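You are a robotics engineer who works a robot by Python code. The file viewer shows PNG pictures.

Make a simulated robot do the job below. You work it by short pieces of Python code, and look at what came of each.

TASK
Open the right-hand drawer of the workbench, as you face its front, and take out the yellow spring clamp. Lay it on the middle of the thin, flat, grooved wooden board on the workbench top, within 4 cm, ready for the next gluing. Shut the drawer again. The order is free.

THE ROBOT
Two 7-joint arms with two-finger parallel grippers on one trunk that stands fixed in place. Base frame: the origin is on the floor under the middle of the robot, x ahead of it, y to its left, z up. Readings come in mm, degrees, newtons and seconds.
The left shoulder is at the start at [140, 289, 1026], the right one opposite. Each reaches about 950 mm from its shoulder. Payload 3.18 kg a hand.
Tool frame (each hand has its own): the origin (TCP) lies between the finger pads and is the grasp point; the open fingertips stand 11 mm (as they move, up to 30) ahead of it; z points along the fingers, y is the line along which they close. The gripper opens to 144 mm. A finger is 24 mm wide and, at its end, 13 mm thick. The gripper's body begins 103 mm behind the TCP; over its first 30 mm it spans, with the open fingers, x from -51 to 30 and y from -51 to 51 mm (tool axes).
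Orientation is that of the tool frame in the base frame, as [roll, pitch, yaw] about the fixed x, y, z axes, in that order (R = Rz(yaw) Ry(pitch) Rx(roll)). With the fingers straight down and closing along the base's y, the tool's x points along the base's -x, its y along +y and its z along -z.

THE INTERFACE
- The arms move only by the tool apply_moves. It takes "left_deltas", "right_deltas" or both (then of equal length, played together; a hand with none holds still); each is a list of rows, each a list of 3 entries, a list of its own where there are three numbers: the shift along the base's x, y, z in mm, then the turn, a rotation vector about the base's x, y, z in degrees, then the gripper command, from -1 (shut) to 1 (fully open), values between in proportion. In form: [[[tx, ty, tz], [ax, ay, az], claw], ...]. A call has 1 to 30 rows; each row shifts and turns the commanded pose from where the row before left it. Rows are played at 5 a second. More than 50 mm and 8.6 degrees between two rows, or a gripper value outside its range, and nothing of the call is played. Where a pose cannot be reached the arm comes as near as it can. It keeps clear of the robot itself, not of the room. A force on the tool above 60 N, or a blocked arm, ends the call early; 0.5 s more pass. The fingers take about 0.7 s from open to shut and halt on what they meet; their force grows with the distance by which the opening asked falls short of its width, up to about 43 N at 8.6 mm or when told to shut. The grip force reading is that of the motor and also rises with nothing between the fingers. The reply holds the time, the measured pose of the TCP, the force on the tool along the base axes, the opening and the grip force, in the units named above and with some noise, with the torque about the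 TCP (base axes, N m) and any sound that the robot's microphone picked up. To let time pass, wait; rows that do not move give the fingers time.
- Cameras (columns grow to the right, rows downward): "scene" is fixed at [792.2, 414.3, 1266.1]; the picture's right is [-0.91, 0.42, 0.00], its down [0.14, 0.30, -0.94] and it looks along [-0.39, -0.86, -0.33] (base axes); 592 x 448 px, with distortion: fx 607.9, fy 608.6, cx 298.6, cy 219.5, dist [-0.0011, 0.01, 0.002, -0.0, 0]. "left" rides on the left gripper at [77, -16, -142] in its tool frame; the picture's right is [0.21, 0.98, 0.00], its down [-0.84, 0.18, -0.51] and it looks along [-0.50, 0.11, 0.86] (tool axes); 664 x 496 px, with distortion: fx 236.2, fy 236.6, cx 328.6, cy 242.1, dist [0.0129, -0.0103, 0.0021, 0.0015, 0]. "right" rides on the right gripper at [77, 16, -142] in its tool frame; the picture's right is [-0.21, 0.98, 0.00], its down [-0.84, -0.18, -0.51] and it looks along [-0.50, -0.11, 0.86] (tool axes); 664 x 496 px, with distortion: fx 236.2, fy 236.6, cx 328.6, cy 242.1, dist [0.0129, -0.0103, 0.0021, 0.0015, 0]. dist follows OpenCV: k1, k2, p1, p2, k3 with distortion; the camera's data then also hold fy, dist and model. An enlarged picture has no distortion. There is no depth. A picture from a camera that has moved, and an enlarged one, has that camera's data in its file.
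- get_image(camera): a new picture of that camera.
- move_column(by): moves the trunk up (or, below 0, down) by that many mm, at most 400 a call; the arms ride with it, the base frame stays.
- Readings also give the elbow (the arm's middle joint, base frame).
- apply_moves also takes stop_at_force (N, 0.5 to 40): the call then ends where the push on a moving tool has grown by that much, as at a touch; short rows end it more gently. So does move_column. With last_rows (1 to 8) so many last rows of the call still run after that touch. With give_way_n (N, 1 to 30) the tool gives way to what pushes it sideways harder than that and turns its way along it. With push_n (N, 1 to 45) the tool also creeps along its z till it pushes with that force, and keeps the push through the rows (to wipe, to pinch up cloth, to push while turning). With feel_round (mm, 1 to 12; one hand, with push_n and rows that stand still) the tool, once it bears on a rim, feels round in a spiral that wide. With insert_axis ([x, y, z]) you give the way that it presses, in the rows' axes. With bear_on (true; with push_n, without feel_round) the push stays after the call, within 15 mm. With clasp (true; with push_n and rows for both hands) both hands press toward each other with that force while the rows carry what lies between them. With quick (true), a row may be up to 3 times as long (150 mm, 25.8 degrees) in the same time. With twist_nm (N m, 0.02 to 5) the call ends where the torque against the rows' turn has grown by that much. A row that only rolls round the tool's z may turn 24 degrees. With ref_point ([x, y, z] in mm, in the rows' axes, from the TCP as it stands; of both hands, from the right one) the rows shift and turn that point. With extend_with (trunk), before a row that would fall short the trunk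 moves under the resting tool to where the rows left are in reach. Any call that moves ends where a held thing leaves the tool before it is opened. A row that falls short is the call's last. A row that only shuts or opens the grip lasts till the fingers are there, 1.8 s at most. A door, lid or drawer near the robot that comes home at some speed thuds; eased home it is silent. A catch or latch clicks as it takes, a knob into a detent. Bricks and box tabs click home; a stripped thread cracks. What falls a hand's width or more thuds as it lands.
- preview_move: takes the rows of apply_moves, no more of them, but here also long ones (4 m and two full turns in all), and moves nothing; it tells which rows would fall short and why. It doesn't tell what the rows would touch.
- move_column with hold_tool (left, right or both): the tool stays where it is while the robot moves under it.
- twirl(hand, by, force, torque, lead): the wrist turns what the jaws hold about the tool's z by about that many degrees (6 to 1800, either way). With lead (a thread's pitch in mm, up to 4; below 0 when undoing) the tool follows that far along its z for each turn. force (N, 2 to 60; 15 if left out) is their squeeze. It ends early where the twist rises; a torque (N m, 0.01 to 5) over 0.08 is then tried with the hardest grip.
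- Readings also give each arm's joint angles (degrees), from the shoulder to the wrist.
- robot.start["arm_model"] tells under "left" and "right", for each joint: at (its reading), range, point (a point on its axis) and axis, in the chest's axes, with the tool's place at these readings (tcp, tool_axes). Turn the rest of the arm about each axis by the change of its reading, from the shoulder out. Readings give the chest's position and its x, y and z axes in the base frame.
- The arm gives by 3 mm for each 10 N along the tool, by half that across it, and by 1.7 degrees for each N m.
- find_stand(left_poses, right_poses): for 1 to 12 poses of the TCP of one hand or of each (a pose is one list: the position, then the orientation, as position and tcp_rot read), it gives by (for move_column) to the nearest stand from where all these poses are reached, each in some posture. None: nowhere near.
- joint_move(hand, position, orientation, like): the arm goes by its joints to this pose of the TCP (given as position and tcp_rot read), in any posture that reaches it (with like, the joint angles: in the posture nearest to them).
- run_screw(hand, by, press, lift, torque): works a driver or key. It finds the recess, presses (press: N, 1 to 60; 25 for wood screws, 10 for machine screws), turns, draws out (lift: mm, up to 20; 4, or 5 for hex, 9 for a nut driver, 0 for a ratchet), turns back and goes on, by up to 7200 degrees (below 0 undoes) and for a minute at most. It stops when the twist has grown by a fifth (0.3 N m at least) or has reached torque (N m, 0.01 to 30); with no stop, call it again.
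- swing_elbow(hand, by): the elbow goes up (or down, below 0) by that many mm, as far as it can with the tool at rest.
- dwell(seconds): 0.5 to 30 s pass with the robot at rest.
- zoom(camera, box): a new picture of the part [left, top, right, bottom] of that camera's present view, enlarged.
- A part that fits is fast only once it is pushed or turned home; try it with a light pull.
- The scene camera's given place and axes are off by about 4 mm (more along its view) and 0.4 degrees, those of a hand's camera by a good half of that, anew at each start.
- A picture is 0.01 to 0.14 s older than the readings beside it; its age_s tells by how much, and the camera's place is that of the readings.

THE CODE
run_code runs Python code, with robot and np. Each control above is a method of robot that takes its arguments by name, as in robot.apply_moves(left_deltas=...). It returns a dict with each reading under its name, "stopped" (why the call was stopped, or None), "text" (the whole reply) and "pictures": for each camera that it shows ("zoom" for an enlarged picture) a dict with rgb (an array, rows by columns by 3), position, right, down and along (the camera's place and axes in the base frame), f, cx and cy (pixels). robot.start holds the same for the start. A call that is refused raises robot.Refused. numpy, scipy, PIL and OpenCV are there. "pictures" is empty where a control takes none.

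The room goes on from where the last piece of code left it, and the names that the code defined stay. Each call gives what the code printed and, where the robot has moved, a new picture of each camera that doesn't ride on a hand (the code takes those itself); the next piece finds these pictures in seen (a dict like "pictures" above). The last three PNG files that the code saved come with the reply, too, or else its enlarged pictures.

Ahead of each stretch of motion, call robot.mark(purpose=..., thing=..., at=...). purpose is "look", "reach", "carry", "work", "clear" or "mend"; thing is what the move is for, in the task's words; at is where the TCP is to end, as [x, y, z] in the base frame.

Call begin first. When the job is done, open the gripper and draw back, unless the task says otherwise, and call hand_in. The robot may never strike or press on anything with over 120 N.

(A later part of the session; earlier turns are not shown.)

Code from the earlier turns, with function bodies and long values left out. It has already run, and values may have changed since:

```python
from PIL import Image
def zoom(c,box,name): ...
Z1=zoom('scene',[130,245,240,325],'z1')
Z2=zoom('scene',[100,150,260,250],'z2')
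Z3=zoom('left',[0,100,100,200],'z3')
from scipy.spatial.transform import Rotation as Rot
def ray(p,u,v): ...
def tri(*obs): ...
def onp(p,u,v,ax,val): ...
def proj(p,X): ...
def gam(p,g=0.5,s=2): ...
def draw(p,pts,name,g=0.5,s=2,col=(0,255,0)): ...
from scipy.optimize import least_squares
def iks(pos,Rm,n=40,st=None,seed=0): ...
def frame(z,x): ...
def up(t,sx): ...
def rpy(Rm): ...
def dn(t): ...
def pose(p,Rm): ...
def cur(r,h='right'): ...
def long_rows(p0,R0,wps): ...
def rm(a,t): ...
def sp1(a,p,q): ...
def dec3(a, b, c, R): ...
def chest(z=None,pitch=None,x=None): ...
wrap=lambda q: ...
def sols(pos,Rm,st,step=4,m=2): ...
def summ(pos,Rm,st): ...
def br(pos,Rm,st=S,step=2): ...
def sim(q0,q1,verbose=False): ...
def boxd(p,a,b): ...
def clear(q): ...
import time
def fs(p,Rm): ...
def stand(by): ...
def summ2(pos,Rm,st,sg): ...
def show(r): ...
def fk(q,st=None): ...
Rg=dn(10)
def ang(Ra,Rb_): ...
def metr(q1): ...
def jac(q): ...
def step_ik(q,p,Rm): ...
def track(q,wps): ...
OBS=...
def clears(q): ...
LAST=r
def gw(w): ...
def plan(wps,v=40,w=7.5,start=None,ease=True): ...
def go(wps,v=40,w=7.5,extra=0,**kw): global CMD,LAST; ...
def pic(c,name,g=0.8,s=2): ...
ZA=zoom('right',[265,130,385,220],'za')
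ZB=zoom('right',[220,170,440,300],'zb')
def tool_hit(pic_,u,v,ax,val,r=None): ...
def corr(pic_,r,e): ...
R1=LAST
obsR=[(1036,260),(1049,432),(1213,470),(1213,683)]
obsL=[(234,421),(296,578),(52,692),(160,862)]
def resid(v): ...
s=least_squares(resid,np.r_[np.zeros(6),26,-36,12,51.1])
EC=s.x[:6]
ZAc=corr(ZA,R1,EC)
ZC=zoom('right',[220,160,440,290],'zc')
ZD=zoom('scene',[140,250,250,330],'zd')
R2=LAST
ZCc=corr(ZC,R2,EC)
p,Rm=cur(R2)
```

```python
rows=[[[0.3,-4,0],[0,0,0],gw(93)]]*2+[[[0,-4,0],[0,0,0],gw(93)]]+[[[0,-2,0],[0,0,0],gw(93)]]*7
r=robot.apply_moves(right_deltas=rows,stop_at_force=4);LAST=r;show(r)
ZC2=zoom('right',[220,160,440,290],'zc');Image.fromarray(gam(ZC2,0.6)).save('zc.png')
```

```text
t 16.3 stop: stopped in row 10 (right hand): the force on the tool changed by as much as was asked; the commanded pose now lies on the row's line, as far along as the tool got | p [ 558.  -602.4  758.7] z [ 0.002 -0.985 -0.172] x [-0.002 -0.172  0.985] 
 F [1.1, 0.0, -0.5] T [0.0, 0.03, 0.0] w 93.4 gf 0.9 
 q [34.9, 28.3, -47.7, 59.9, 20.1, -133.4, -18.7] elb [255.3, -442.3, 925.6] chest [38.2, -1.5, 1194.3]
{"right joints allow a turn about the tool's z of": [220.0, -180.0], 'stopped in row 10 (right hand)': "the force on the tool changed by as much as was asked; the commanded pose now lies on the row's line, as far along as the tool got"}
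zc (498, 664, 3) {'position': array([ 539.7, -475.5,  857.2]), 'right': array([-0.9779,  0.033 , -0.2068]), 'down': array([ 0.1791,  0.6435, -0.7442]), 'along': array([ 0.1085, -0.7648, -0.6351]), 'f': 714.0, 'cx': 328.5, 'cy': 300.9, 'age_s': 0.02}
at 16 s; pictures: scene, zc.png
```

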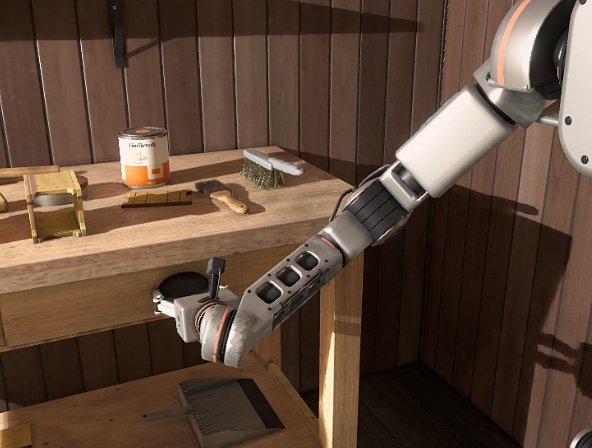

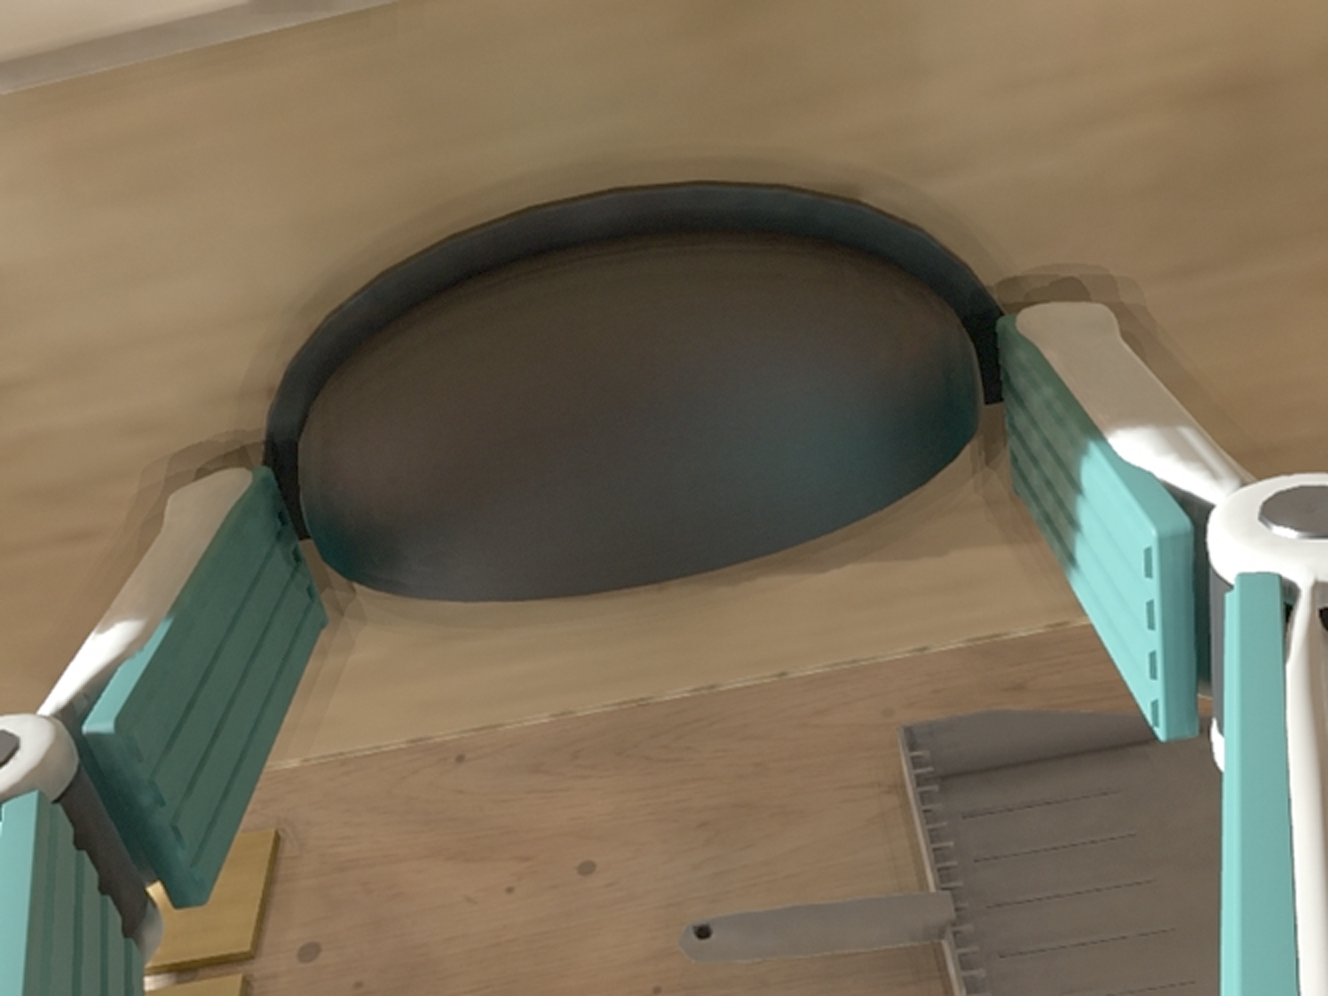

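```python
robot.mark(purpose='work',thing='right-hand drawer of the workbench',at=[558,-350,758])
r=robot.apply_moves(right_deltas=[[[0,-0.7,0],[0,0,0],-1],[[0,0,0],[0,0,0],-1],[[0,0,0],[0,0,0],-1],[[0,0,0],[0,0,0],-1]]);show(r)
if r['right_grip_width']>78:
    r=robot.apply_moves(right_deltas=[[[0,d,0],[0,0,0],-1] for d in (2,3,5,7,8,8,7)]);show(r)
LAST=r
ZC2=zoom('right',[220,160,440,290],'zc');Image.fromarray(gam(ZC2,0.6)).save('zc.png')
```

```text
t 17.7 stop: None | p [ 558.4 -601.9  758.7] z [ 0.005 -0.985 -0.172] x [-0.001 -0.172  0.985] 
 F [3.0, 0.7, 0.3] T [-0.03, 0.17, -1.21] w 91.9 gf 43.4 
 q [34.8, 28.4, -47.8, 60.1, 20.1, -133.3, -18.8] elb [255.3, -442.3, 925.6] chest [38.1, -1.5, 1194.3]
{'left_mean force': [0.13, -0.09, -0.28], 'right_mean force': [1.83, 0.08, 0.44], "right joints allow a turn about the tool's z of": [220.0, -180.0]}
t 19.6 stop: None | p [ 556.5 -563.6  758.8] z [ 0.    -0.985 -0.172] x [-0.001 -0.172  0.985] 
 F [6.1, -3.1, 0.4] T [0.04, 0.11, -0.39] w 91.9 gf 42.6 
 q [33.7, 24.4, -45.1, 61.0, 19.1, -138.4, -17.0] elb [253.8, -418.6, 915.1] chest [38.9, 0.6, 1194.5]
{"right joints allow a turn about the tool's z of": [220.0, -180.0]}
zc (498, 664, 3) {'position': array([ 540.4, -438.7,  857.7]), 'right': array([-0.9775,  0.0341, -0.2084]), 'down': array([ 0.1808,  0.6455, -0.742 ]), 'along': array([ 0.1092, -0.763 , -0.6372]), 'f': 714.0, 'cx': 328.5, 'cy': 300.9, 'age_s': 0.022}
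at 20 s; pictures: scene, zc.png
```

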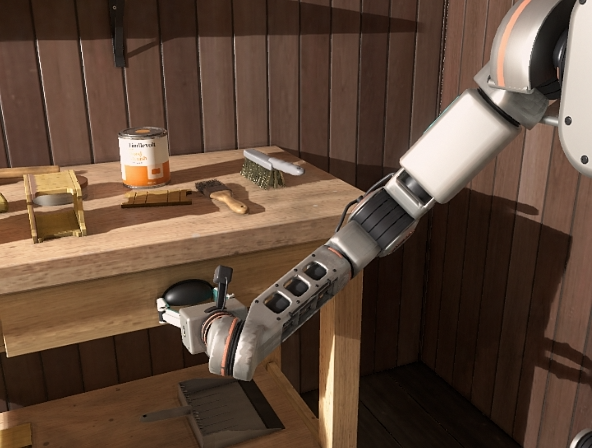

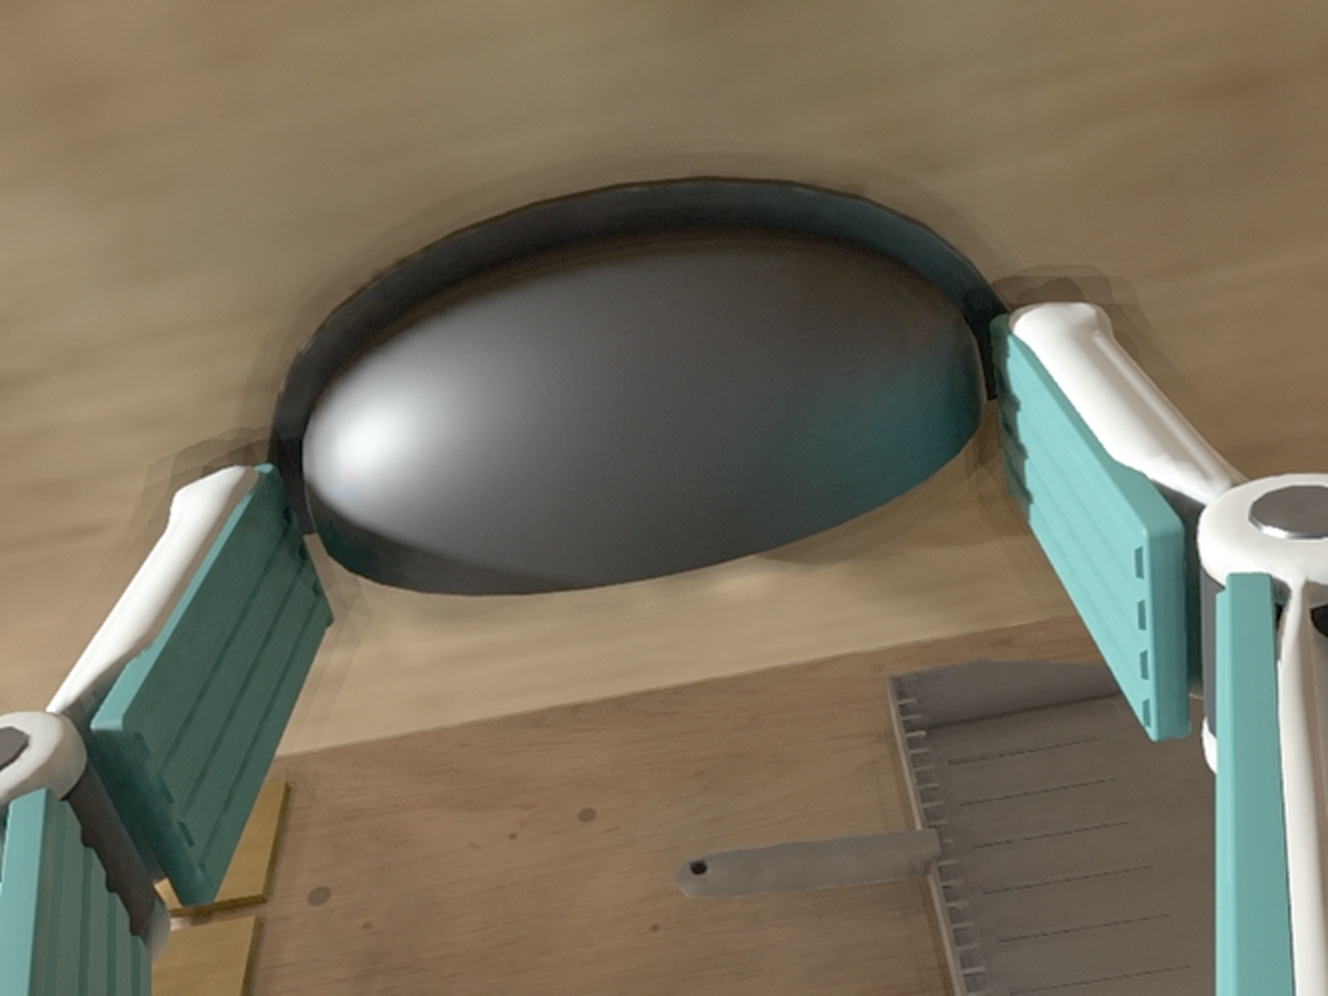

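```python
ds=[5,10,15,20,20,20,20,20,20,15,10,5]
rows=[[[0.8/len(ds),d,0],[0,0,0],-1] for d in ds]
print(robot.preview_move(right_deltas=rows)['text'])
r=robot.apply_moves(right_deltas=rows);show(r);LAST=r
H2=pic('right','h2');L2=pic('left','l2')
```

```text
every row is in reach
t 22.5 stop: None | p [ 558.3 -386.4  756.8] z [ 0.002 -0.985 -0.17 ] x [-0.001 -0.17   0.985] 
 F [4.5, -5.5, 1.0] T [0.03, 0.2, -0.35] w 91.9 gf 42.5 
 q [32.5, 1.3, -35.4, 53.7, 8.2, -152.2, -9.7] elb [264.3, -279.0, 894.8] chest [38.4, 0.5, 1194.8]
{"right joints allow a turn about the tool's z of": [200.0, -170.0]}
at 22 s; pictures: scene, h2.png, l2.png
```

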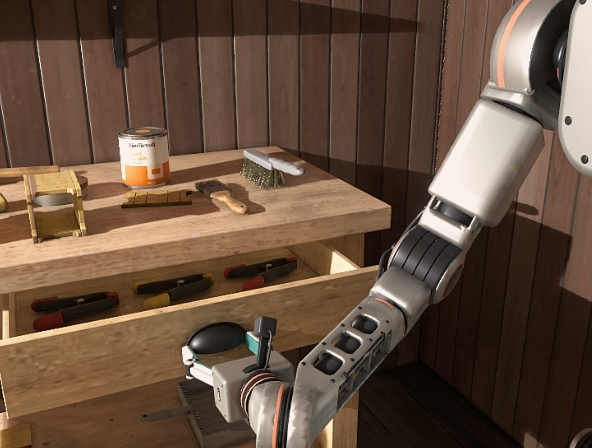

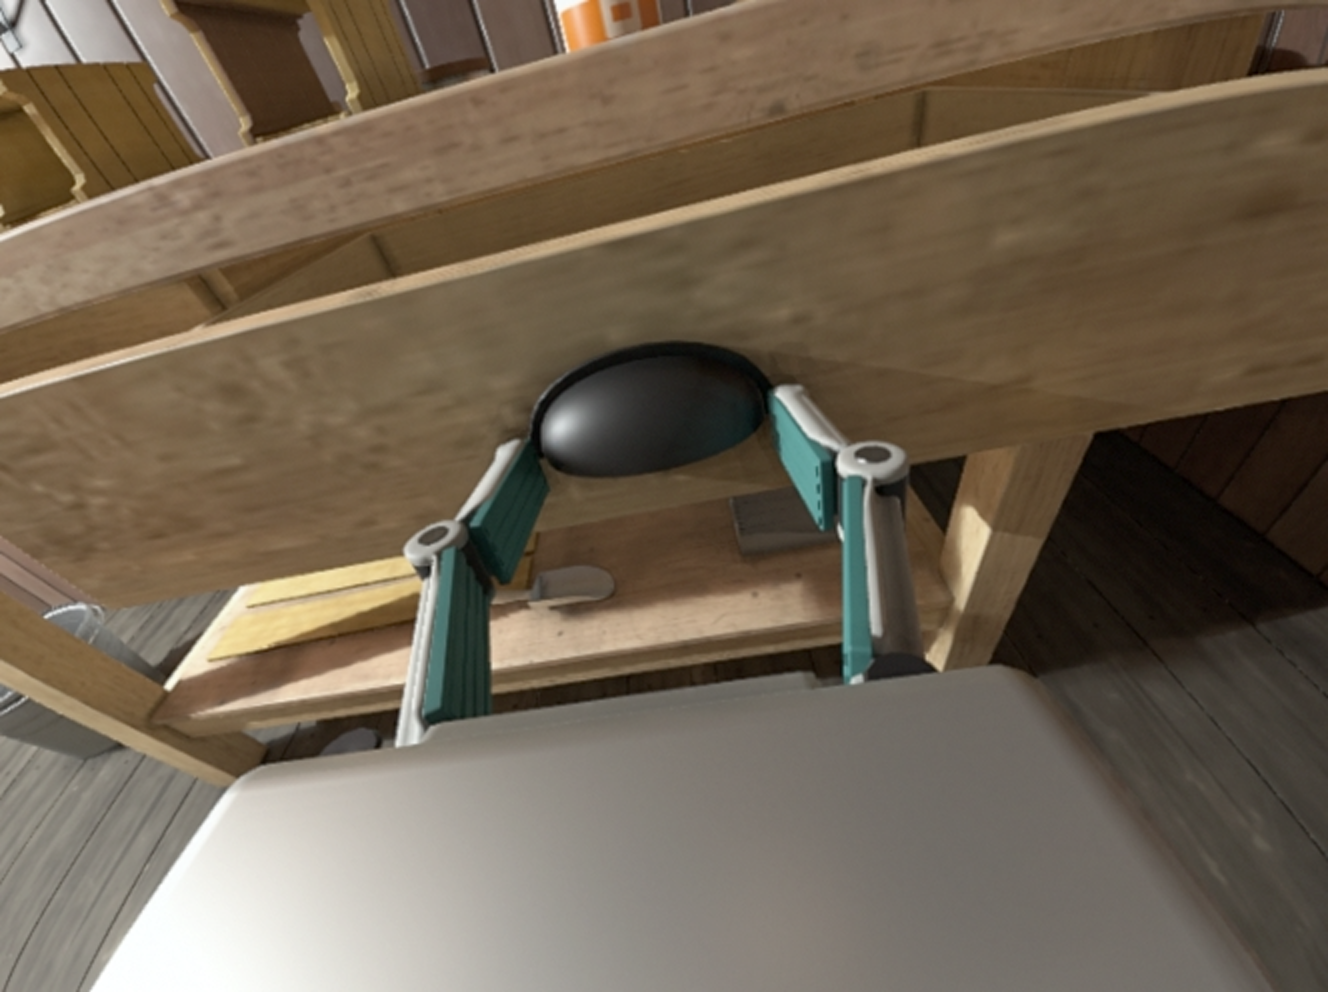

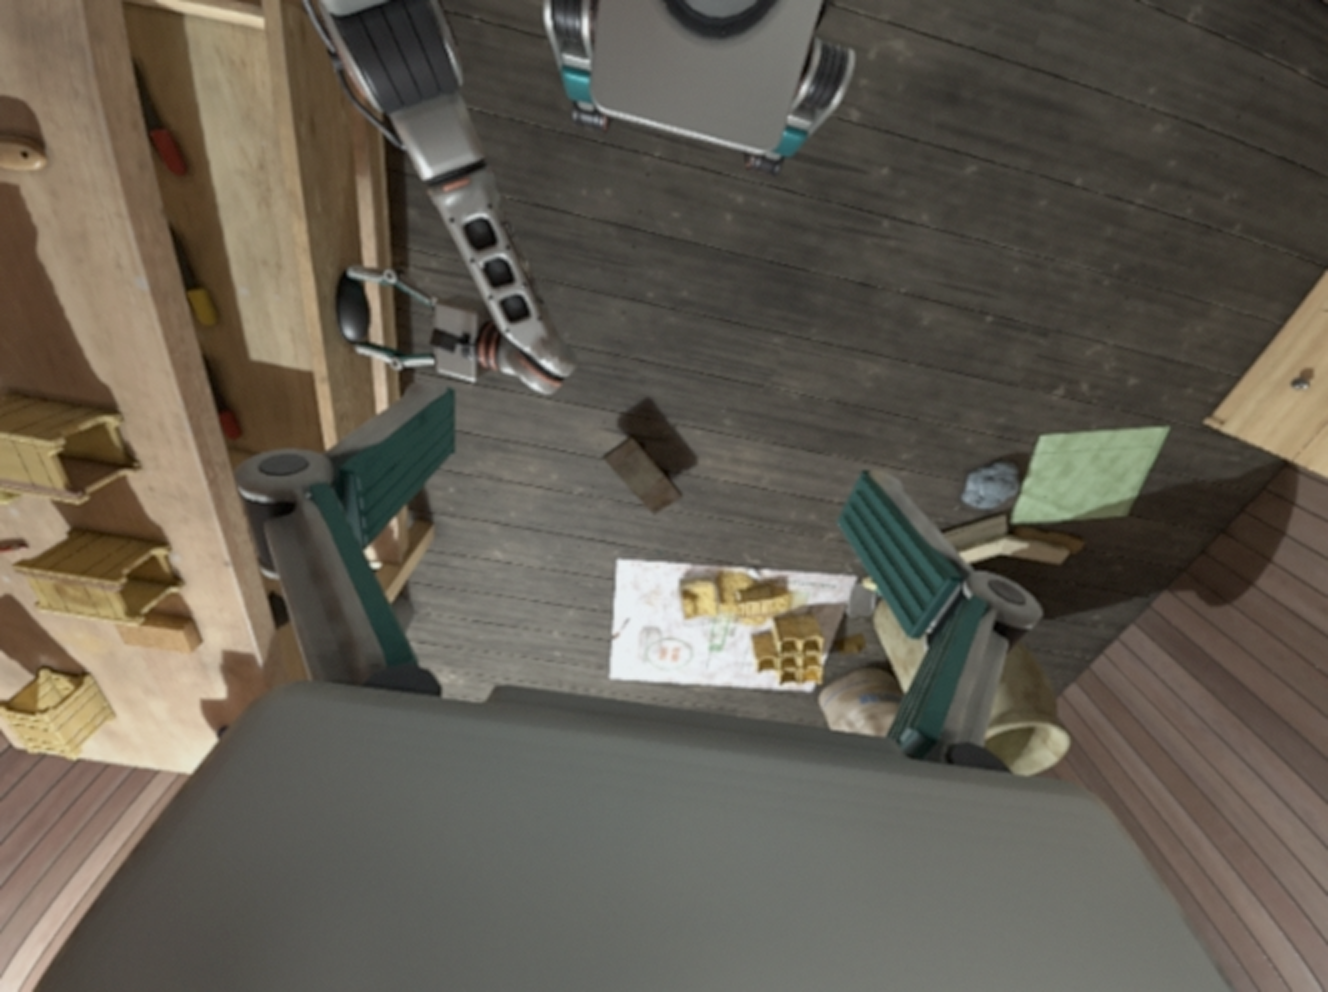

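```python
ZE=zoom('scene',[120,255,225,325],'ze');Image.fromarray(gam(ZE,0.6)).save('ze.png')
ZF=zoom('left',[50,95,190,200],'zf');Image.fromarray(gam(ZF,0.6)).save('zf.png')
ZG=zoom('scene',[0,230,400,420],'zg');Image.fromarray(gam(ZG,0.7)).save('zg.png')
```

```text
ze (450, 592, 3) {'position': array([ 792.2,  414.3, 1266.1]), 'right': array([-0.9085,  0.4179,  0.    ]), 'down': array([ 0.1374,  0.2987, -0.9444]), 'along': array([-0.3946, -0.858 , -0.3288]), 'f': 3426.5, 'cx': 1006.5, 'cy': -171.2, 'age_s': 0.051}
zf (498, 664, 3) {'position': array([ 342.2,  -19. , 1462.3]), 'right': array([-0.2082,  0.9781,  0.0019]), 'down': array([0.8433, 0.1785, 0.507 ]), 'along': array([ 0.4956,  0.1072, -0.862 ]), 'f': 1076.4, 'cx': 1295.5, 'cy': 687.8, 'age_s': 0.021}
zg (450, 592, 3) {'position': array([ 792.2,  414.3, 1266.1]), 'right': array([-0.9085,  0.4179,  0.    ]), 'down': array([ 0.1374,  0.2987, -0.9444]), 'along': array([-0.3946, -0.858 , -0.3288]), 'f': 899.9, 'cx': 441.8, 'cy': 109.7, 'age_s': 0.051}
at 22 s; pictures: ze.png, zf.png, zg.png
```

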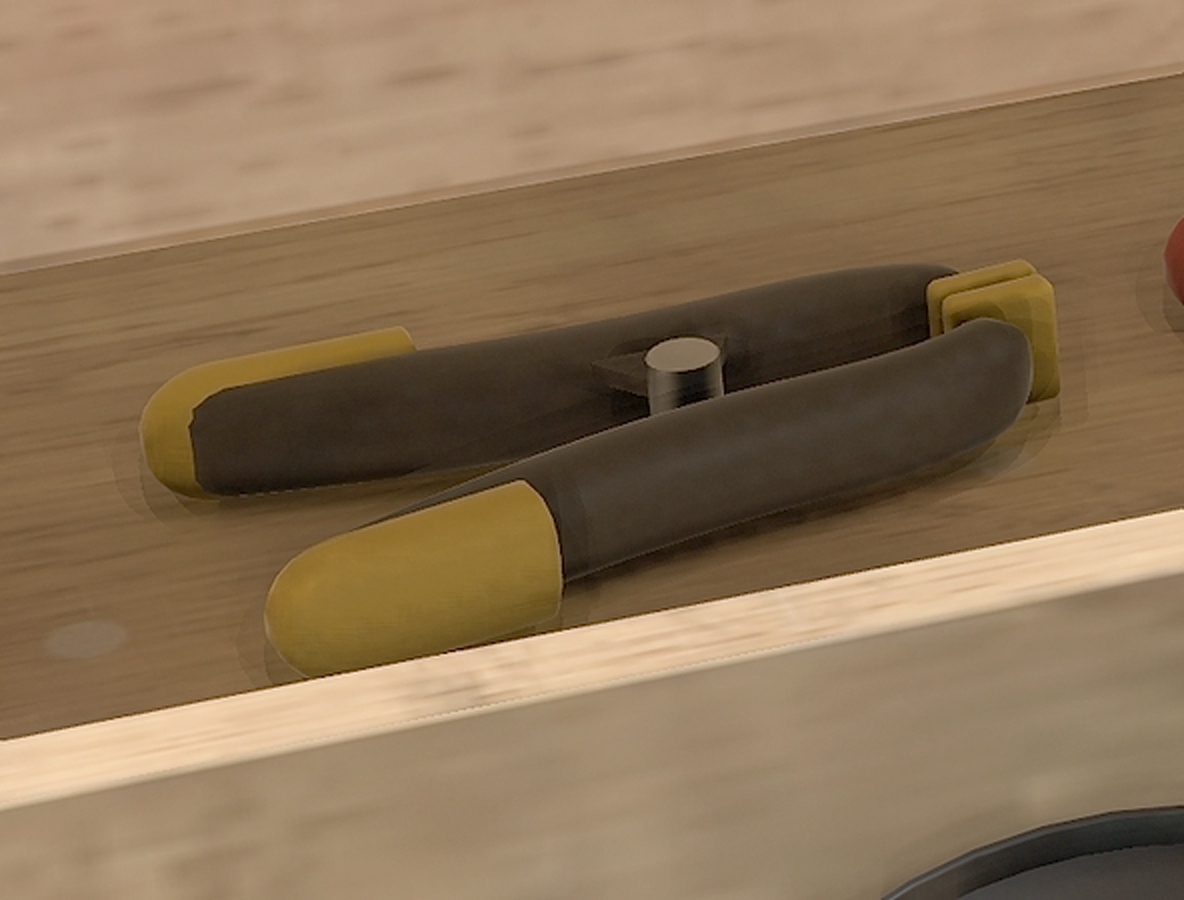

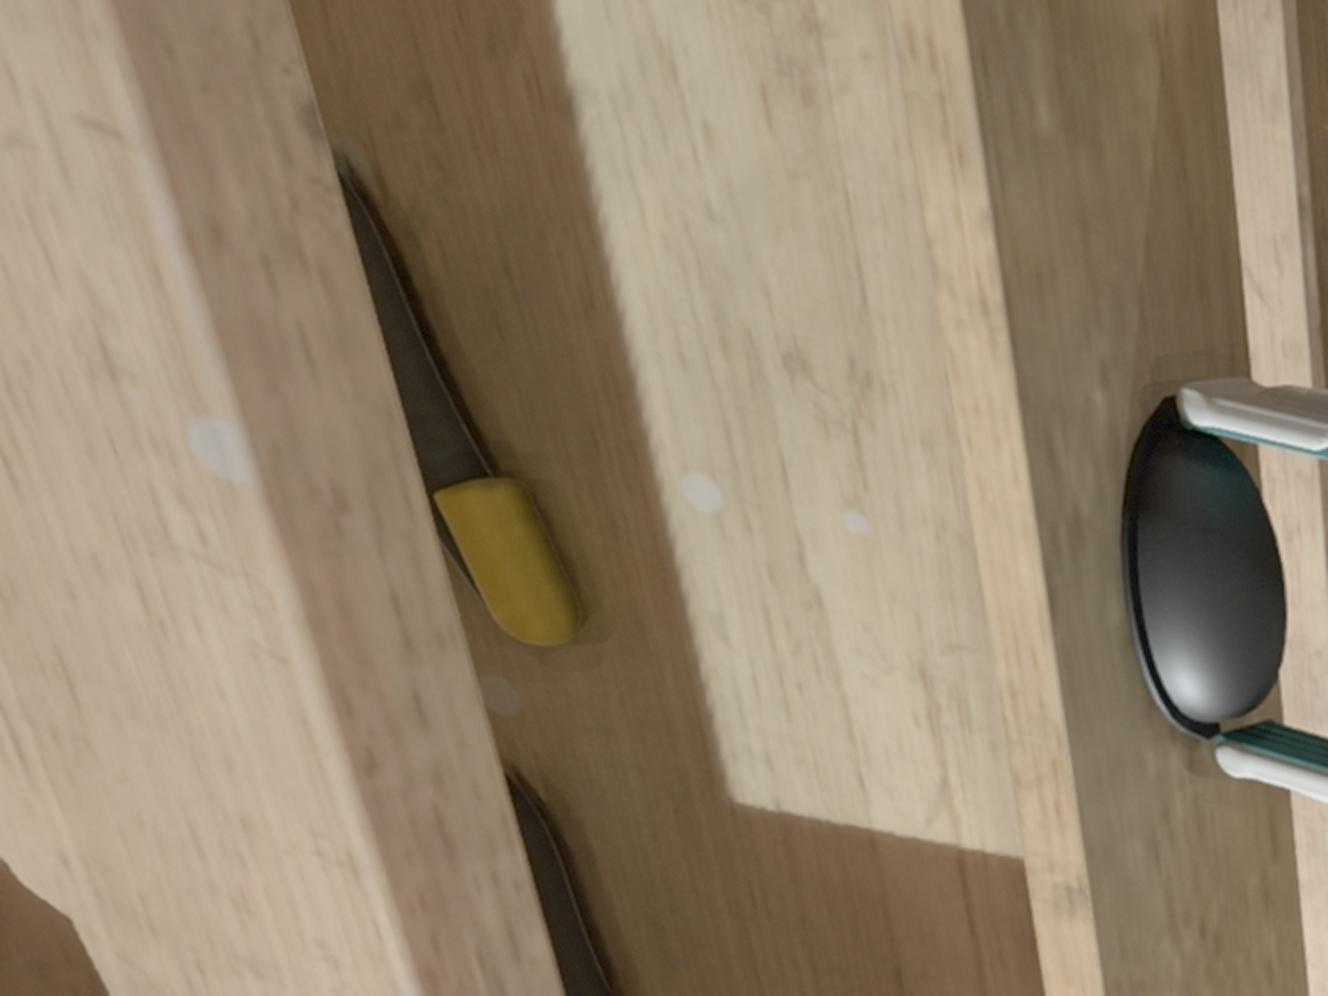

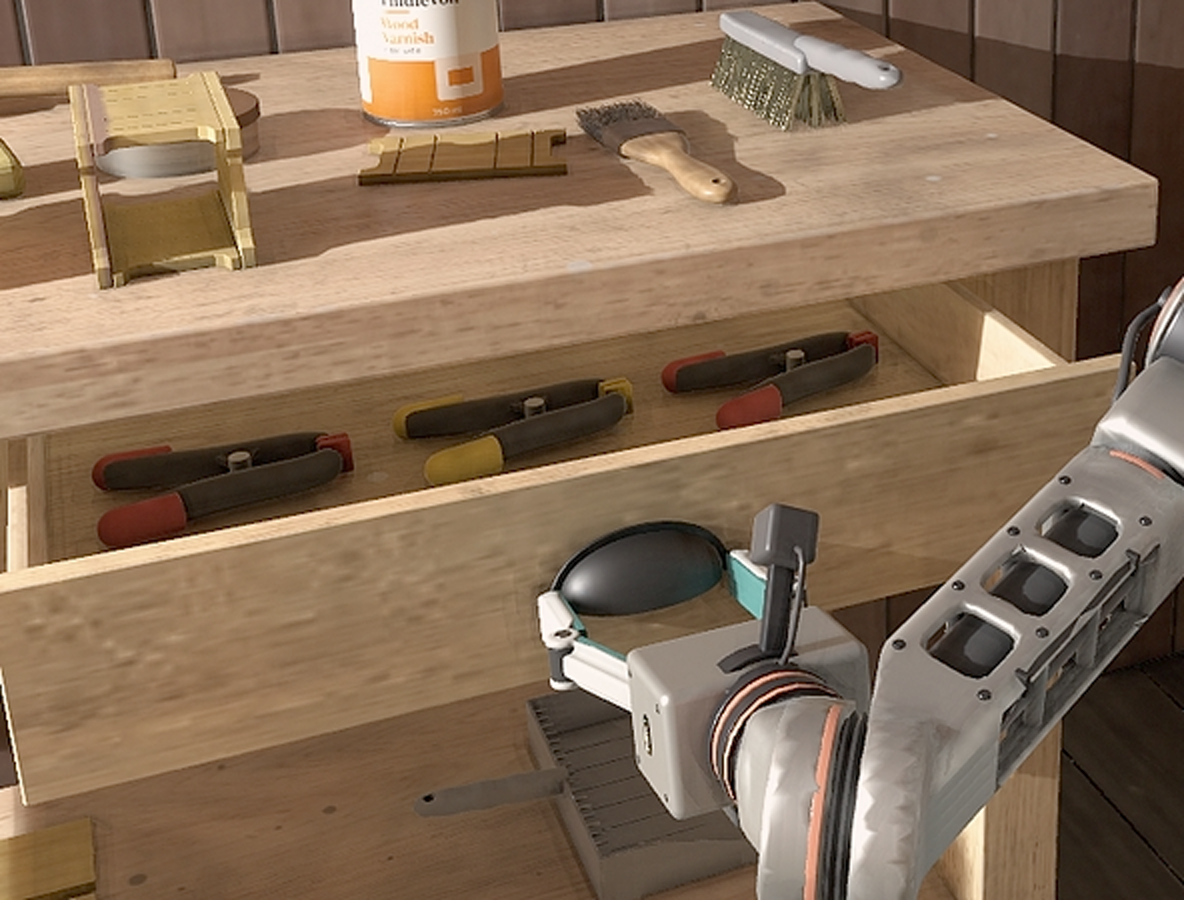

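```python
print('floor spot',tri((ZE,43,319),(ZF,250,347)))
print('sleeve top corner',tri((ZE,262,240),(ZF,217.5,247)))
print('handle tip',tri((ZE,133,310),(ZF,270,322)))
zf=728
for nm,u,v,h in [('pivot',341,177,22),('pad top',495,142,24),('pad bot',527,198,0),('far tip',71,215,11),('near tip',133,310,11),('far sleeve',200,164,22),('near sleeve',262,240,22)]:
    print(nm,onp(ZE,u,v,2,zf+h))
print('front top',onp(ZE,0,404,1,-410),onp(ZF,481,0,1,-410),onp(ZF,552,497,1,-410))
for D in (60,80,100,120,150,180):
    print(D,robot.preview_move(right_deltas=[[[0,D,0],[0,0,0],-1]])['text'])
```

```text
floor spot (array([ 652.7, -665.5,  727.7]), [1.7, 1.7])
sleeve top corner (array([ 581.2, -647.6,  751. ]), [1.0, 1.0])
handle tip (array([ 627.5, -638. ,  738.9]), [1.0, 1.0])
pivot [ 544.1 -689.9  750. ]
pad top [ 487.  -691.7  752. ]
pad bot [ 476.4 -690.9  728. ]
far tip [ 633.5 -722.2  739. ]
near tip [ 628.  -639.6  739. ]
far sleeve [ 587.2 -721.8  750. ]
near sleeve [ 581.3 -651.4  750. ]
front top [ 699.5 -410.   834.4] [ 402.  -410.   840.8] [ 661.4 -410.   841.2]
60 right hand would fall short: row 1 (row 1: the arm would meet the robot's body; short by 24.0 mm and 0.0 degrees; another posture of the arm reaches the last pose; with extend_with the robot looks for a place from which the rows are in reach)
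80 right hand would fall short: row 1 (row 1: the arm would meet the robot's body; short by 44.0 mm and 0.0 degrees; another posture of the arm reaches the last pose; with extend_with the robot looks for a place from which the rows are in reach)
100 right hand would fall short: row 1 (row 1: the arm would meet the robot's body; short by 64.0 mm and 0.0 degrees; another posture of the arm reaches the last pose; with extend_with the robot looks for a place from which the rows are in reach)
120 right hand would fall short: row 1 (row 1: the arm would meet the robot's body; short by 84.0 mm and 0.0 degrees; the last pose is in reach with the trunk moved by -50.0 mm; with extend_with the robot looks for a place from which the rows are in reach)
150 right hand would fall short: row 1 (row 1: the arm would meet the robot's body; short by 114.0 mm and 0.0 degrees; the last pose is in reach with the trunk moved by -100.0 mm; with extend_with the robot looks for a place from which the rows are in reach)
180 right hand would fall short: row 1 (row 1: the arm would meet the robot's body; short by 143.0 mm and 0.0 degrees; the last pose is in reach with the trunk moved by -100.0 mm; with extend_with the robot looks for a place from which the rows are in reach)
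at 22 s; pictures: scene
```

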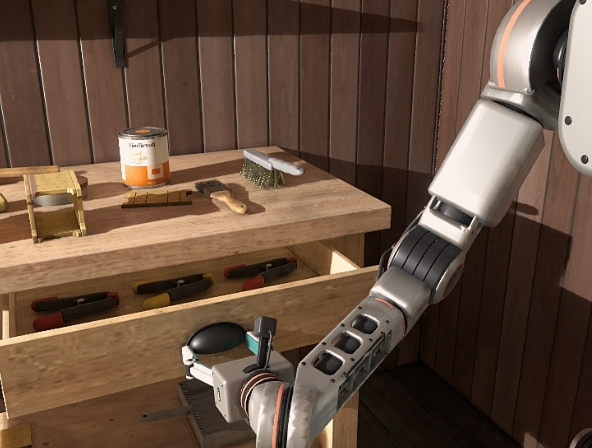

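```python
H2c=corr(H2,LAST,EC)
print('back corners',onp(H2c,460.5,46,0,265),onp(H2c,186.5,118,0,850))
print('panel top, scene',onp(ZE,0,404,1,-410),onp(ZE,0,371,2,834),onp(ZE,590,255,2,834),onp(ZE,590,286,1,-410))
print('panel top, hand',onp(H2c,332,115,1,-410),onp(H2c,100,171,1,-410),'bench edge',onp(H2c,332,22,2,884),onp(H2c,332,76,2,837))
RC=np.array(LAST['chest axes']).T;PC=np.array(LAST['chest position'])
def yd(yaw,t):return Rot.from_euler('z',yaw,degrees=True).as_matrix()@dn(t)
BENCH=[([115,-1230,837],[1700,-578,885]),([690,-850,885],[900,-620,1000]),([505,-1020,885],[615,-905,1010]),([275,-960,885],[325,-655,960])]
def drawer(yf):return [([246,yf-18,717],[868,yf,836]),([250,-700,717],[266,yf,825]),([848,-700,717],[864,yf,825])]
def report(q,wps,yf):
    global OBS
    for i,w in enumerate(wps):
        qs,e=track(q,[w[:2]]);q=qs[-1];OBS=BENCH+drawer(yf[i] if isinstance(yf,list) else yf)
        print(np.round(w[0]),q.round().astype(int),'err',round(e,1),'elb',fk(q)[2][3].round(),'clr',np.min([clears(x) for x in qs],0).round())
    return q
q=np.array(LAST['right_joint angles']);Rp=yd(90,72)
wps=[([558,-364,775],dn(12)),([555,-352,870],yd(30,25)),([545,-400,900],Rp),([545,-410,835],Rp),([545,-235,835],Rp),([545,-235,885],Rp),([540,-500,860],Rp),([540,-510,762],Rp),([540,-510,960],Rp),([545,-815,960],yd(75,72)),([545,-815,928],yd(75,72))]
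qe=report(q,wps,[-410]*4+[-235]*7)
```

```text
back corners [ 265.  -851.   796.6] [ 850.  -847.4  798.4]
panel top, scene [ 699.5 -410.   834.4] [ 696.4 -429.1  834. ] [ 533.6 -429.7  834. ] [ 540.  -410.   834.7]
panel top, hand [ 538.3 -410.   823.7] [ 689.4 -410.   825.3] bench edge [ 503.3 -866.1  884. ] [ 532.9 -463.1  837. ]
[ 558 -364  775] [  32   -1  -33   58    8 -156  -10] err 0.7 elb [ 261. -266.  891.] clr [ 11. 222. 117.  78.]
[ 555 -352  870] [  25   19  -42  109   25 -154  -38] err 0.7 elb [ 216. -387.  880.] clr [  3. 230.  46. -12.]
[ 545 -400  900] [  31   48  -18  115   98 -130 -101] err 0.7 elb [ 206. -553.  990.] clr [ 18. 211.  35. -12.]
[ 545 -410  835] [  22   44  -14  112   85 -122 -113] err 0.7 elb [ 178. -534.  951.] clr [ 45. 178.  63.  10.]
[ 545 -235  835] [  33   28  -34  115   84 -137  -86] err 0.7 elb [ 250. -446.  926.] clr [-15. 178.  67.  11.]
[ 545 -235  885] [  40   31  -36  117   97 -145  -75] err 0.7 elb [ 278. -459.  957.] clr [ 47. 194.  95.  39.]
[ 540 -500  860] [  18   45    1  107   90 -126 -124] err 0.7 elb [ 160. -545.  955.] clr [-15. 168.  55.   8.]
[ 540 -510  762] [  11   37    4  100   73 -111 -141] err 0.7 elb [ 137. -508.  913.] clr [-20.  74.  26.   0.]
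[ 540 -510  960] [  30   55   -4  108  110 -136 -111] err 0.7 elb [ 184. -586. 1024.] clr [-20.  92.  28.   0.]
[ 545 -815  960] [  50   56    7   54   79 -121 -158] err 0.7 elb [ 228. -592. 1081.] clr [ -9. 161.  63.  59.]
[ 545 -815  928] [  46   55    8   53   77 -116 -161] err 0.7 elb [ 221. -590. 1068.] clr [ -9. 135.  73.  67.]
at 22 s; pictures: none, as the robot has not moved
```

```python
q=np.array(LAST['right_joint angles'])
def clears(q,w=110):
    p,R,pts=fk(q)
    sp=[(p+R@np.array(v),r) for v,r in [([0,w/2+6,14],14),([0,-w/2-6,14],14),([0,w/2+12,-40],18),([0,-w/2-12,-40],18),([-10,0,-135],60),([77,16,-142],30),([0,0,-190],55)]]
    sp+=[(pts[5],60)]+[(pts[3]+(pts[5]-pts[3])*s,55) for s in (.25,.5,.75)]+[(pts[3],65)]
    d=[min(boxd(c,a,b)-r for a,b in OBS) for c,r in sp]
    return np.array([min(d[:7]),d[7],min(d[8:11]),d[11]])
for name,wps in {
 'pitch first':[([558,-366,790],dn(16)),([555,-366,880],yd(0,45)),([545,-395,910],yd(45,80)),([545,-410,890],yd(90,85))],
 'pitch first2':[([558,-366,790],dn(16)),([555,-366,880],yd(0,55)),([545,-395,910],yd(0,85)),([545,-410,890],yd(90,88))],
 'high':[([558,-366,790],dn(16)),([558,-360,890],yd(10,30)),([560,-380,950],yd(50,65)),([545,-410,890],yd(90,85))],
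 'fwd':[([560,-366,790],dn(16)),([600,-360,880],yd(15,35)),([640,-385,920],yd(55,70)),([640,-410,890],yd(90,85))],
 }.items():
    print(name);report(q,wps,-410)
```

```text
pitch first
[ 558 -366  790] [  31    0  -30   65   10 -158  -14] err 0.7 elb [ 256. -273.  887.] clr [  7. 219. 119.  78.]
[ 555 -366  880] [  31   -9   -6   94   14 -162  -39] err 0.7 elb [ 261. -227.  896.] clr [ 17. 225. 124.  79.]
[ 545 -395  910] [  45  -21   32  108   24 -162 -111] err 8.5 elb [ 314. -173.  960.] clr [ 32. 253. 156. 124.]
[ 545 -410  890] [  51  -21   44  103   23 -162 -161] err 3.6 elb [ 336. -178.  983.] clr [ 45. 241. 198. 202.]
pitch first2
[ 558 -366  790] [  31    0  -30   65   10 -158  -14] err 0.7 elb [ 256. -273.  887.] clr [  7. 219. 119.  78.]
[ 555 -366  880] [  33  -13    2   97   17 -162  -44] err 0.7 elb [ 269. -209.  906.] clr [ 17. 223. 123.  78.]
[ 545 -395  910] [  51  -21   38   99   17 -162  -68] err 20.6 elb [ 336. -175.  986.] clr [ 35. 253. 179. 157.]
[ 545 -410  890] [  53  -21   45  100   20 -162 -162] err 4.3 elb [ 343. -178.  993.] clr [ 36. 234. 202. 211.]
high
[ 558 -366  790] [  31    0  -30   65   10 -158  -14] err 0.7 elb [ 256. -273.  887.] clr [  7. 219. 119.  78.]
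[ 558 -360  890] [  28    1  -23   96   15 -162  -37] err 0.7 elb [ 242. -279.  878.] clr [ 15. 227. 117.  66.]
[ 560 -380  950] [  38  -16   16  117   32 -162 -105] err 0.7 elb [ 288. -194.  926.] clr [ 43. 260. 114.  60.]
[ 545 -410  890] [  51  -21   44  103   23 -162 -161] err 4.7 elb [ 336. -178.  983.] clr [ 45. 241. 188. 174.]
fwd
[ 560 -366  790] [  31    0  -31   65   10 -158  -14] err 0.7 elb [ 258. -272.  888.] clr [  7. 219. 119.  79.]
[ 600 -360  880] [  33    5  -26   92   27 -159  -36] err 0.7 elb [ 271. -308.  897.] clr [ 12. 226. 110.  54.]
[ 640 -385  920] [  42    1    6   96   58 -162  -87] err 0.7 elb [ 317. -299.  936.] clr [ 30. 250.  97.  34.]
[ 640 -410  890] [  53   -7   29   80   44 -162 -139] err 0.7 elb [ 357. -262.  986.] clr [ 45. 202. 133.  90.]
at 22 s; pictures: none, as the robot has not moved
```

```python
OBS=BENCH+drawer(-410)
qa=track(q,[([558,-368,785],dn(12))])[0][-1]
rng=np.random.default_rng(0);res=[];t0=time.time()
while time.time()-t0<70:
    w1=([rng.uniform(560,680),rng.uniform(-365,-300),rng.uniform(850,960)],yd(rng.uniform(15,55),rng.uniform(5,35)))
    xe=rng.uniform(560,680)
    w2=([rng.uniform(580,700),rng.uniform(-420,-340),rng.uniform(890,980)],yd(rng.uniform(60,90),rng.uniform(25,60)))
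    w3=([xe,-415,890],yd(90,72))
    qs,e=track(qa,[w1,w2,w3])
    if e>2:continue
    c=np.min([clears(x) for x in qs[::2]],0)
    L=sum(np.linalg.norm(np.array(a)-b) for a,b in zip([[558,-368,785],w1[0],w2[0]],[np.array(w1[0]),np.array(w2[0]),np.array(w3[0])]))
    res.append((round(c[3]),c.round().tolist(),round(L),round(qs[:,1].min()),round(qs[:,5].min()),qs[-1].round().astype(int).tolist(),[w1,w2,w3]))
res.sort(key=lambda c:-c[0])
def yt(Rm):z=Rm[:,2];return round(np.degrees(np.arctan2(z[0],-z[1]))),round(np.degrees(np.arcsin(-z[2])))
print(len(res))
for c in res[:14]:print(c[:-1],[(np.round(p).astype(int).tolist(),yt(Rm)) for p,Rm in c[-1]])
```

```text
269
(54, [16.0, 214.0, 103.0, 54.0], 379, 1, -157, [57, 49, -48, 89, 92, -105, -119]) [([672, -323, 948], (30, 35)), ([667, -415, 971], (85, 37)), ([660, -415, 890], (90, 72))]
(53, [9.0, 219.0, 97.0, 53.0], 332, 2, -156, [57, 57, -52, 99, 94, -102, -114]) [([679, -359, 908], (24, 26)), ([682, -363, 959], (69, 30)), ([616, -415, 890], (90, 72))]
(52, [15.0, 231.0, 99.0, 52.0], 346, 1, -158, [52, 60, -48, 105, 95, -104, -111]) [([661, -333, 942], (22, 9)), ([683, -359, 920], (88, 55)), ([588, -415, 890], (90, 72))]
(51, [10.0, 184.0, 85.0, 51.0], 326, 1, -157, [67, 53, -63, 88, 95, -96, -120]) [([680, -358, 912], (22, 14)), ([640, -413, 956], (73, 28)), ([663, -415, 890], (90, 72))]
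(50, [14.0, 141.0, 81.0, 50.0], 237, 1, -157, [75, 54, -75, 88, 97, -90, -120]) [([673, -352, 906], (16, 10)), ([675, -375, 910], (77, 25)), ([666, -415, 890], (90, 72))]
(50, [16.0, 169.0, 96.0, 50.0], 349, 1, -157, [74, 57, -76, 92, 97, -89, -119]) [([676, -308, 946], (34, 6)), ([675, -343, 893], (84, 37)), ([649, -415, 890], (90, 72))]
(50, [12.0, 229.0, 91.0, 50.0], 356, 1, -156, [48, 56, -41, 103, 94, -109, -112]) [([674, -351, 898], (22, 15)), ([653, -378, 976], (84, 51)), ([600, -415, 890], (90, 72))]
(49, [15.0, 231.0, 96.0, 49.0], 332, 1, -157, [48, 54, -40, 102, 94, -110, -112]) [([662, -333, 929], (28, 15)), ([673, -392, 944], (84, 58)), ([606, -415, 890], (90, 72))]
(46, [15.0, 181.0, 92.0, 46.0], 366, 1, -158, [51, 60, -48, 106, 95, -104, -111]) [([662, -340, 958], (21, 25)), ([665, -382, 893], (61, 35)), ([588, -415, 890], (90, 72))]
(45, [16.0, 231.0, 98.0, 45.0], 384, 1, -156, [38, 50, -26, 106, 94, -120, -110]) [([677, -327, 885], (23, 25)), ([649, -372, 977], (62, 42)), ([583, -415, 890], (90, 72))]
(45, [16.0, 187.0, 98.0, 45.0], 361, 1, -157, [67, 57, -66, 94, 95, -95, -117]) [([677, -311, 951], (36, 7)), ([679, -397, 931], (69, 31)), ([640, -415, 890], (90, 72))]
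(45, [11.0, 230.0, 88.0, 45.0], 350, 2, -157, [42, 52, -32, 104, 93, -115, -111]) [([680, -349, 937], (30, 7)), ([599, -362, 939], (65, 46)), ([594, -415, 890], (90, 72))]
(44, [12.0, 200.0, 84.0, 44.0], 339, 2, -156, [56, 58, -52, 100, 94, -102, -114]) [([680, -342, 869], (31, 28)), ([651, -410, 955], (68, 32)), ([613, -415, 890], (90, 72))]
(44, [17.0, 230.0, 91.0, 44.0], 347, 1, -157, [57, 53, -51, 94, 93, -103, -116]) [([656, -311, 934], (25, 6)), ([629, -348, 967], (76, 38)), ([639, -415, 890], (90, 72))]
at 22 s; pictures: none, as the robot has not moved
```

```python
p,Rm=cur(LAST);CMD=[np.array([558.5,-384,757.]),Rg,gw(106)]
Rp=yd(90,72)
wps=[([562,-366,785],dn(11),gw(106)),([672,-350,912],yd(20,12),gw(90)),([665,-385,932],yd(77,27),gw(70)),([630,-418,895],Rp,gw(60))]
report(np.array(LAST['right_joint angles']),wps,-410)
rows=[[[0,0,0],[0,0,0],gw(106)]]+plan(wps,35,7.5);print(len(rows),robot.preview_move(right_deltas=rows)['text'])
```

```text
[ 562 -366  785] [  32   -1  -33   58    8 -157  -11] err 0.7 elb [ 265. -267.  893.] clr [  7. 222. 122.  83.]
[ 672 -350  912] [  46   10  -49   73   18 -148  -33] err 0.7 elb [ 324. -328.  946.] clr [ 14. 232. 118.  68.]
[ 665 -385  932] [ 53  60 -68 117  29 -81 -75] err 0.7 elb [ 227. -589. 1074.] clr [ 63. 163.  84.  49.]
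[ 630 -418  895] [  70   59  -70   96   96  -93 -116] err 0.7 elb [ 259. -585. 1126.] clr [ 54. 171. 115.  80.]
22 every row is in reach
at 22 s; pictures: scene
```

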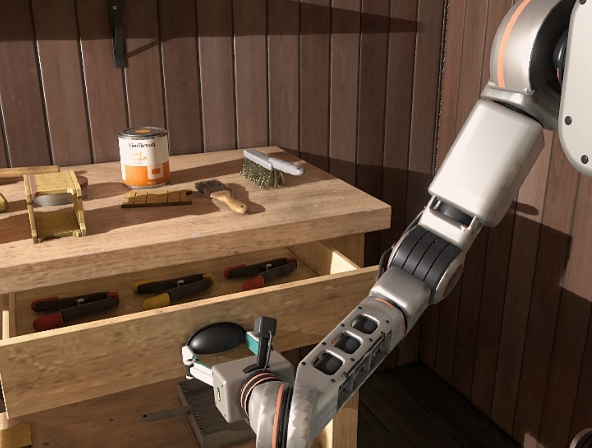

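```python
wps[0]=([562,-362,795],dn(11),gw(106))
rows=[[[0,0,0],[0,0,0],gw(106)]]+plan(wps,35,7.5)
pr=robot.preview_move(right_deltas=rows)['text'];print(pr)
if 'every row' in pr:
    robot.mark(purpose='reach',thing='front panel of the right-hand drawer',at=[630,-418,838])
    r=robot.apply_moves(right_deltas=rows);show(r);LAST=r;CMD=[np.array(wps[-1][0],float),Rp,gw(60)]
    H3=pic('right','h3');R3=r
```

```text
every row is in reach
t 28.9 stop: None | p [ 629.  -416.3  895.1] z [ 0.312 -0.003 -0.95 ] x [ 0.95  -0.003  0.312] 
 F [0.3, 0.7, 0.0] T [0.01, 0.02, 0.01] w 60.1 gf 0.4 
 q [59.6, 55.9, -54.5, 96.5, 94.6, -101.5, -115.0] elb [255.7, -576.2, 1088.0] chest [37.1, 0.4, 1193.7]
{"right joints allow a turn about the tool's z of": [280.0, -50.0]}
at 29 s; pictures: scene, h3.png
```

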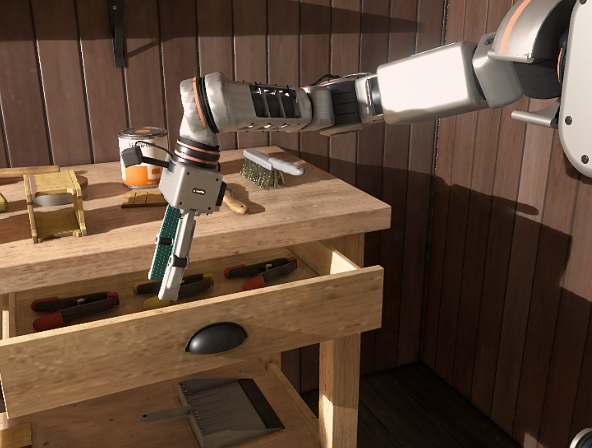

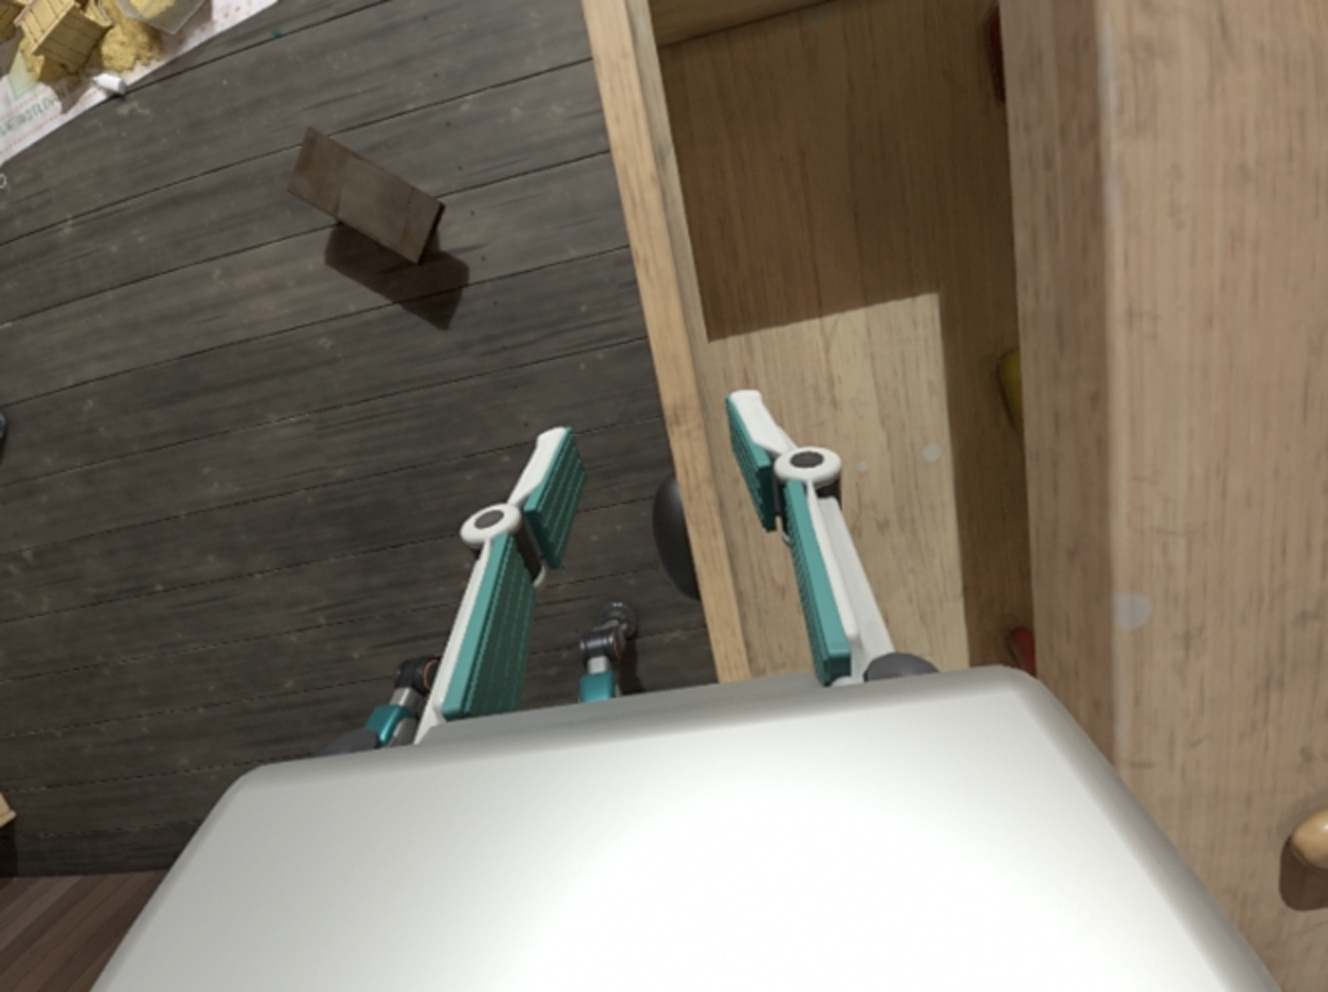

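```python
H3c=corr(H3,R3,EC)
for z in (830,834):
    print(z,'outer',onp(H3c,291,1,2,z),onp(H3c,358,340,2,z),'inner',onp(H3c,313,1,2,z),onp(H3c,375,338,2,z))
print('bench edge top',onp(H3c,552,20,2,884),onp(H3c,559,300,2,884),'under',onp(H3c,500,5,2,837),onp(H3c,518,335,2,837))
print('spot',tri((H3c,566,305),(Z2,354,356),(Z3,46,279)))
wps=[([630,-414,838],Rp,gw(45)),([630,-230,838],Rp,gw(45))]
report(np.array(LAST['right_joint angles']),wps,[-410,-230])
print(robot.preview_move(right_deltas=plan(wps,35))['text'])
```

```text
830 outer [ 810.5 -422.4  830. ] [ 503.3 -420.3  830. ] inner [ 806.1 -439.5  830. ] [ 502.7 -438.   830. ]
834 outer [ 807.7 -422.6  834. ] [ 506.  -420.5  834. ] inner [ 803.4 -439.5  834. ] [ 505.5 -437.9  834. ]
bench edge top [ 727.5 -572.8  884. ] [ 548.8 -571.6  884. ] under [ 765.5 -574.9  837. ] [ 488.8 -572.4  837. ]
spot (array([ 538.1, -579.9,  881. ]), [3.2, 4.0, 2.1])
[ 630 -414  838] [  54   54  -55   94   88  -94 -119] err 0.7 elb [ 253. -569. 1065.] clr [ 33. 181. 110.  72.]
[ 630 -230  838] [  60   36  -63   97   84 -106  -94] err 0.7 elb [ 328. -480. 1039.] clr [-14. 181. 116.  73.]
every row is in reach
at 29 s; pictures: scene
```

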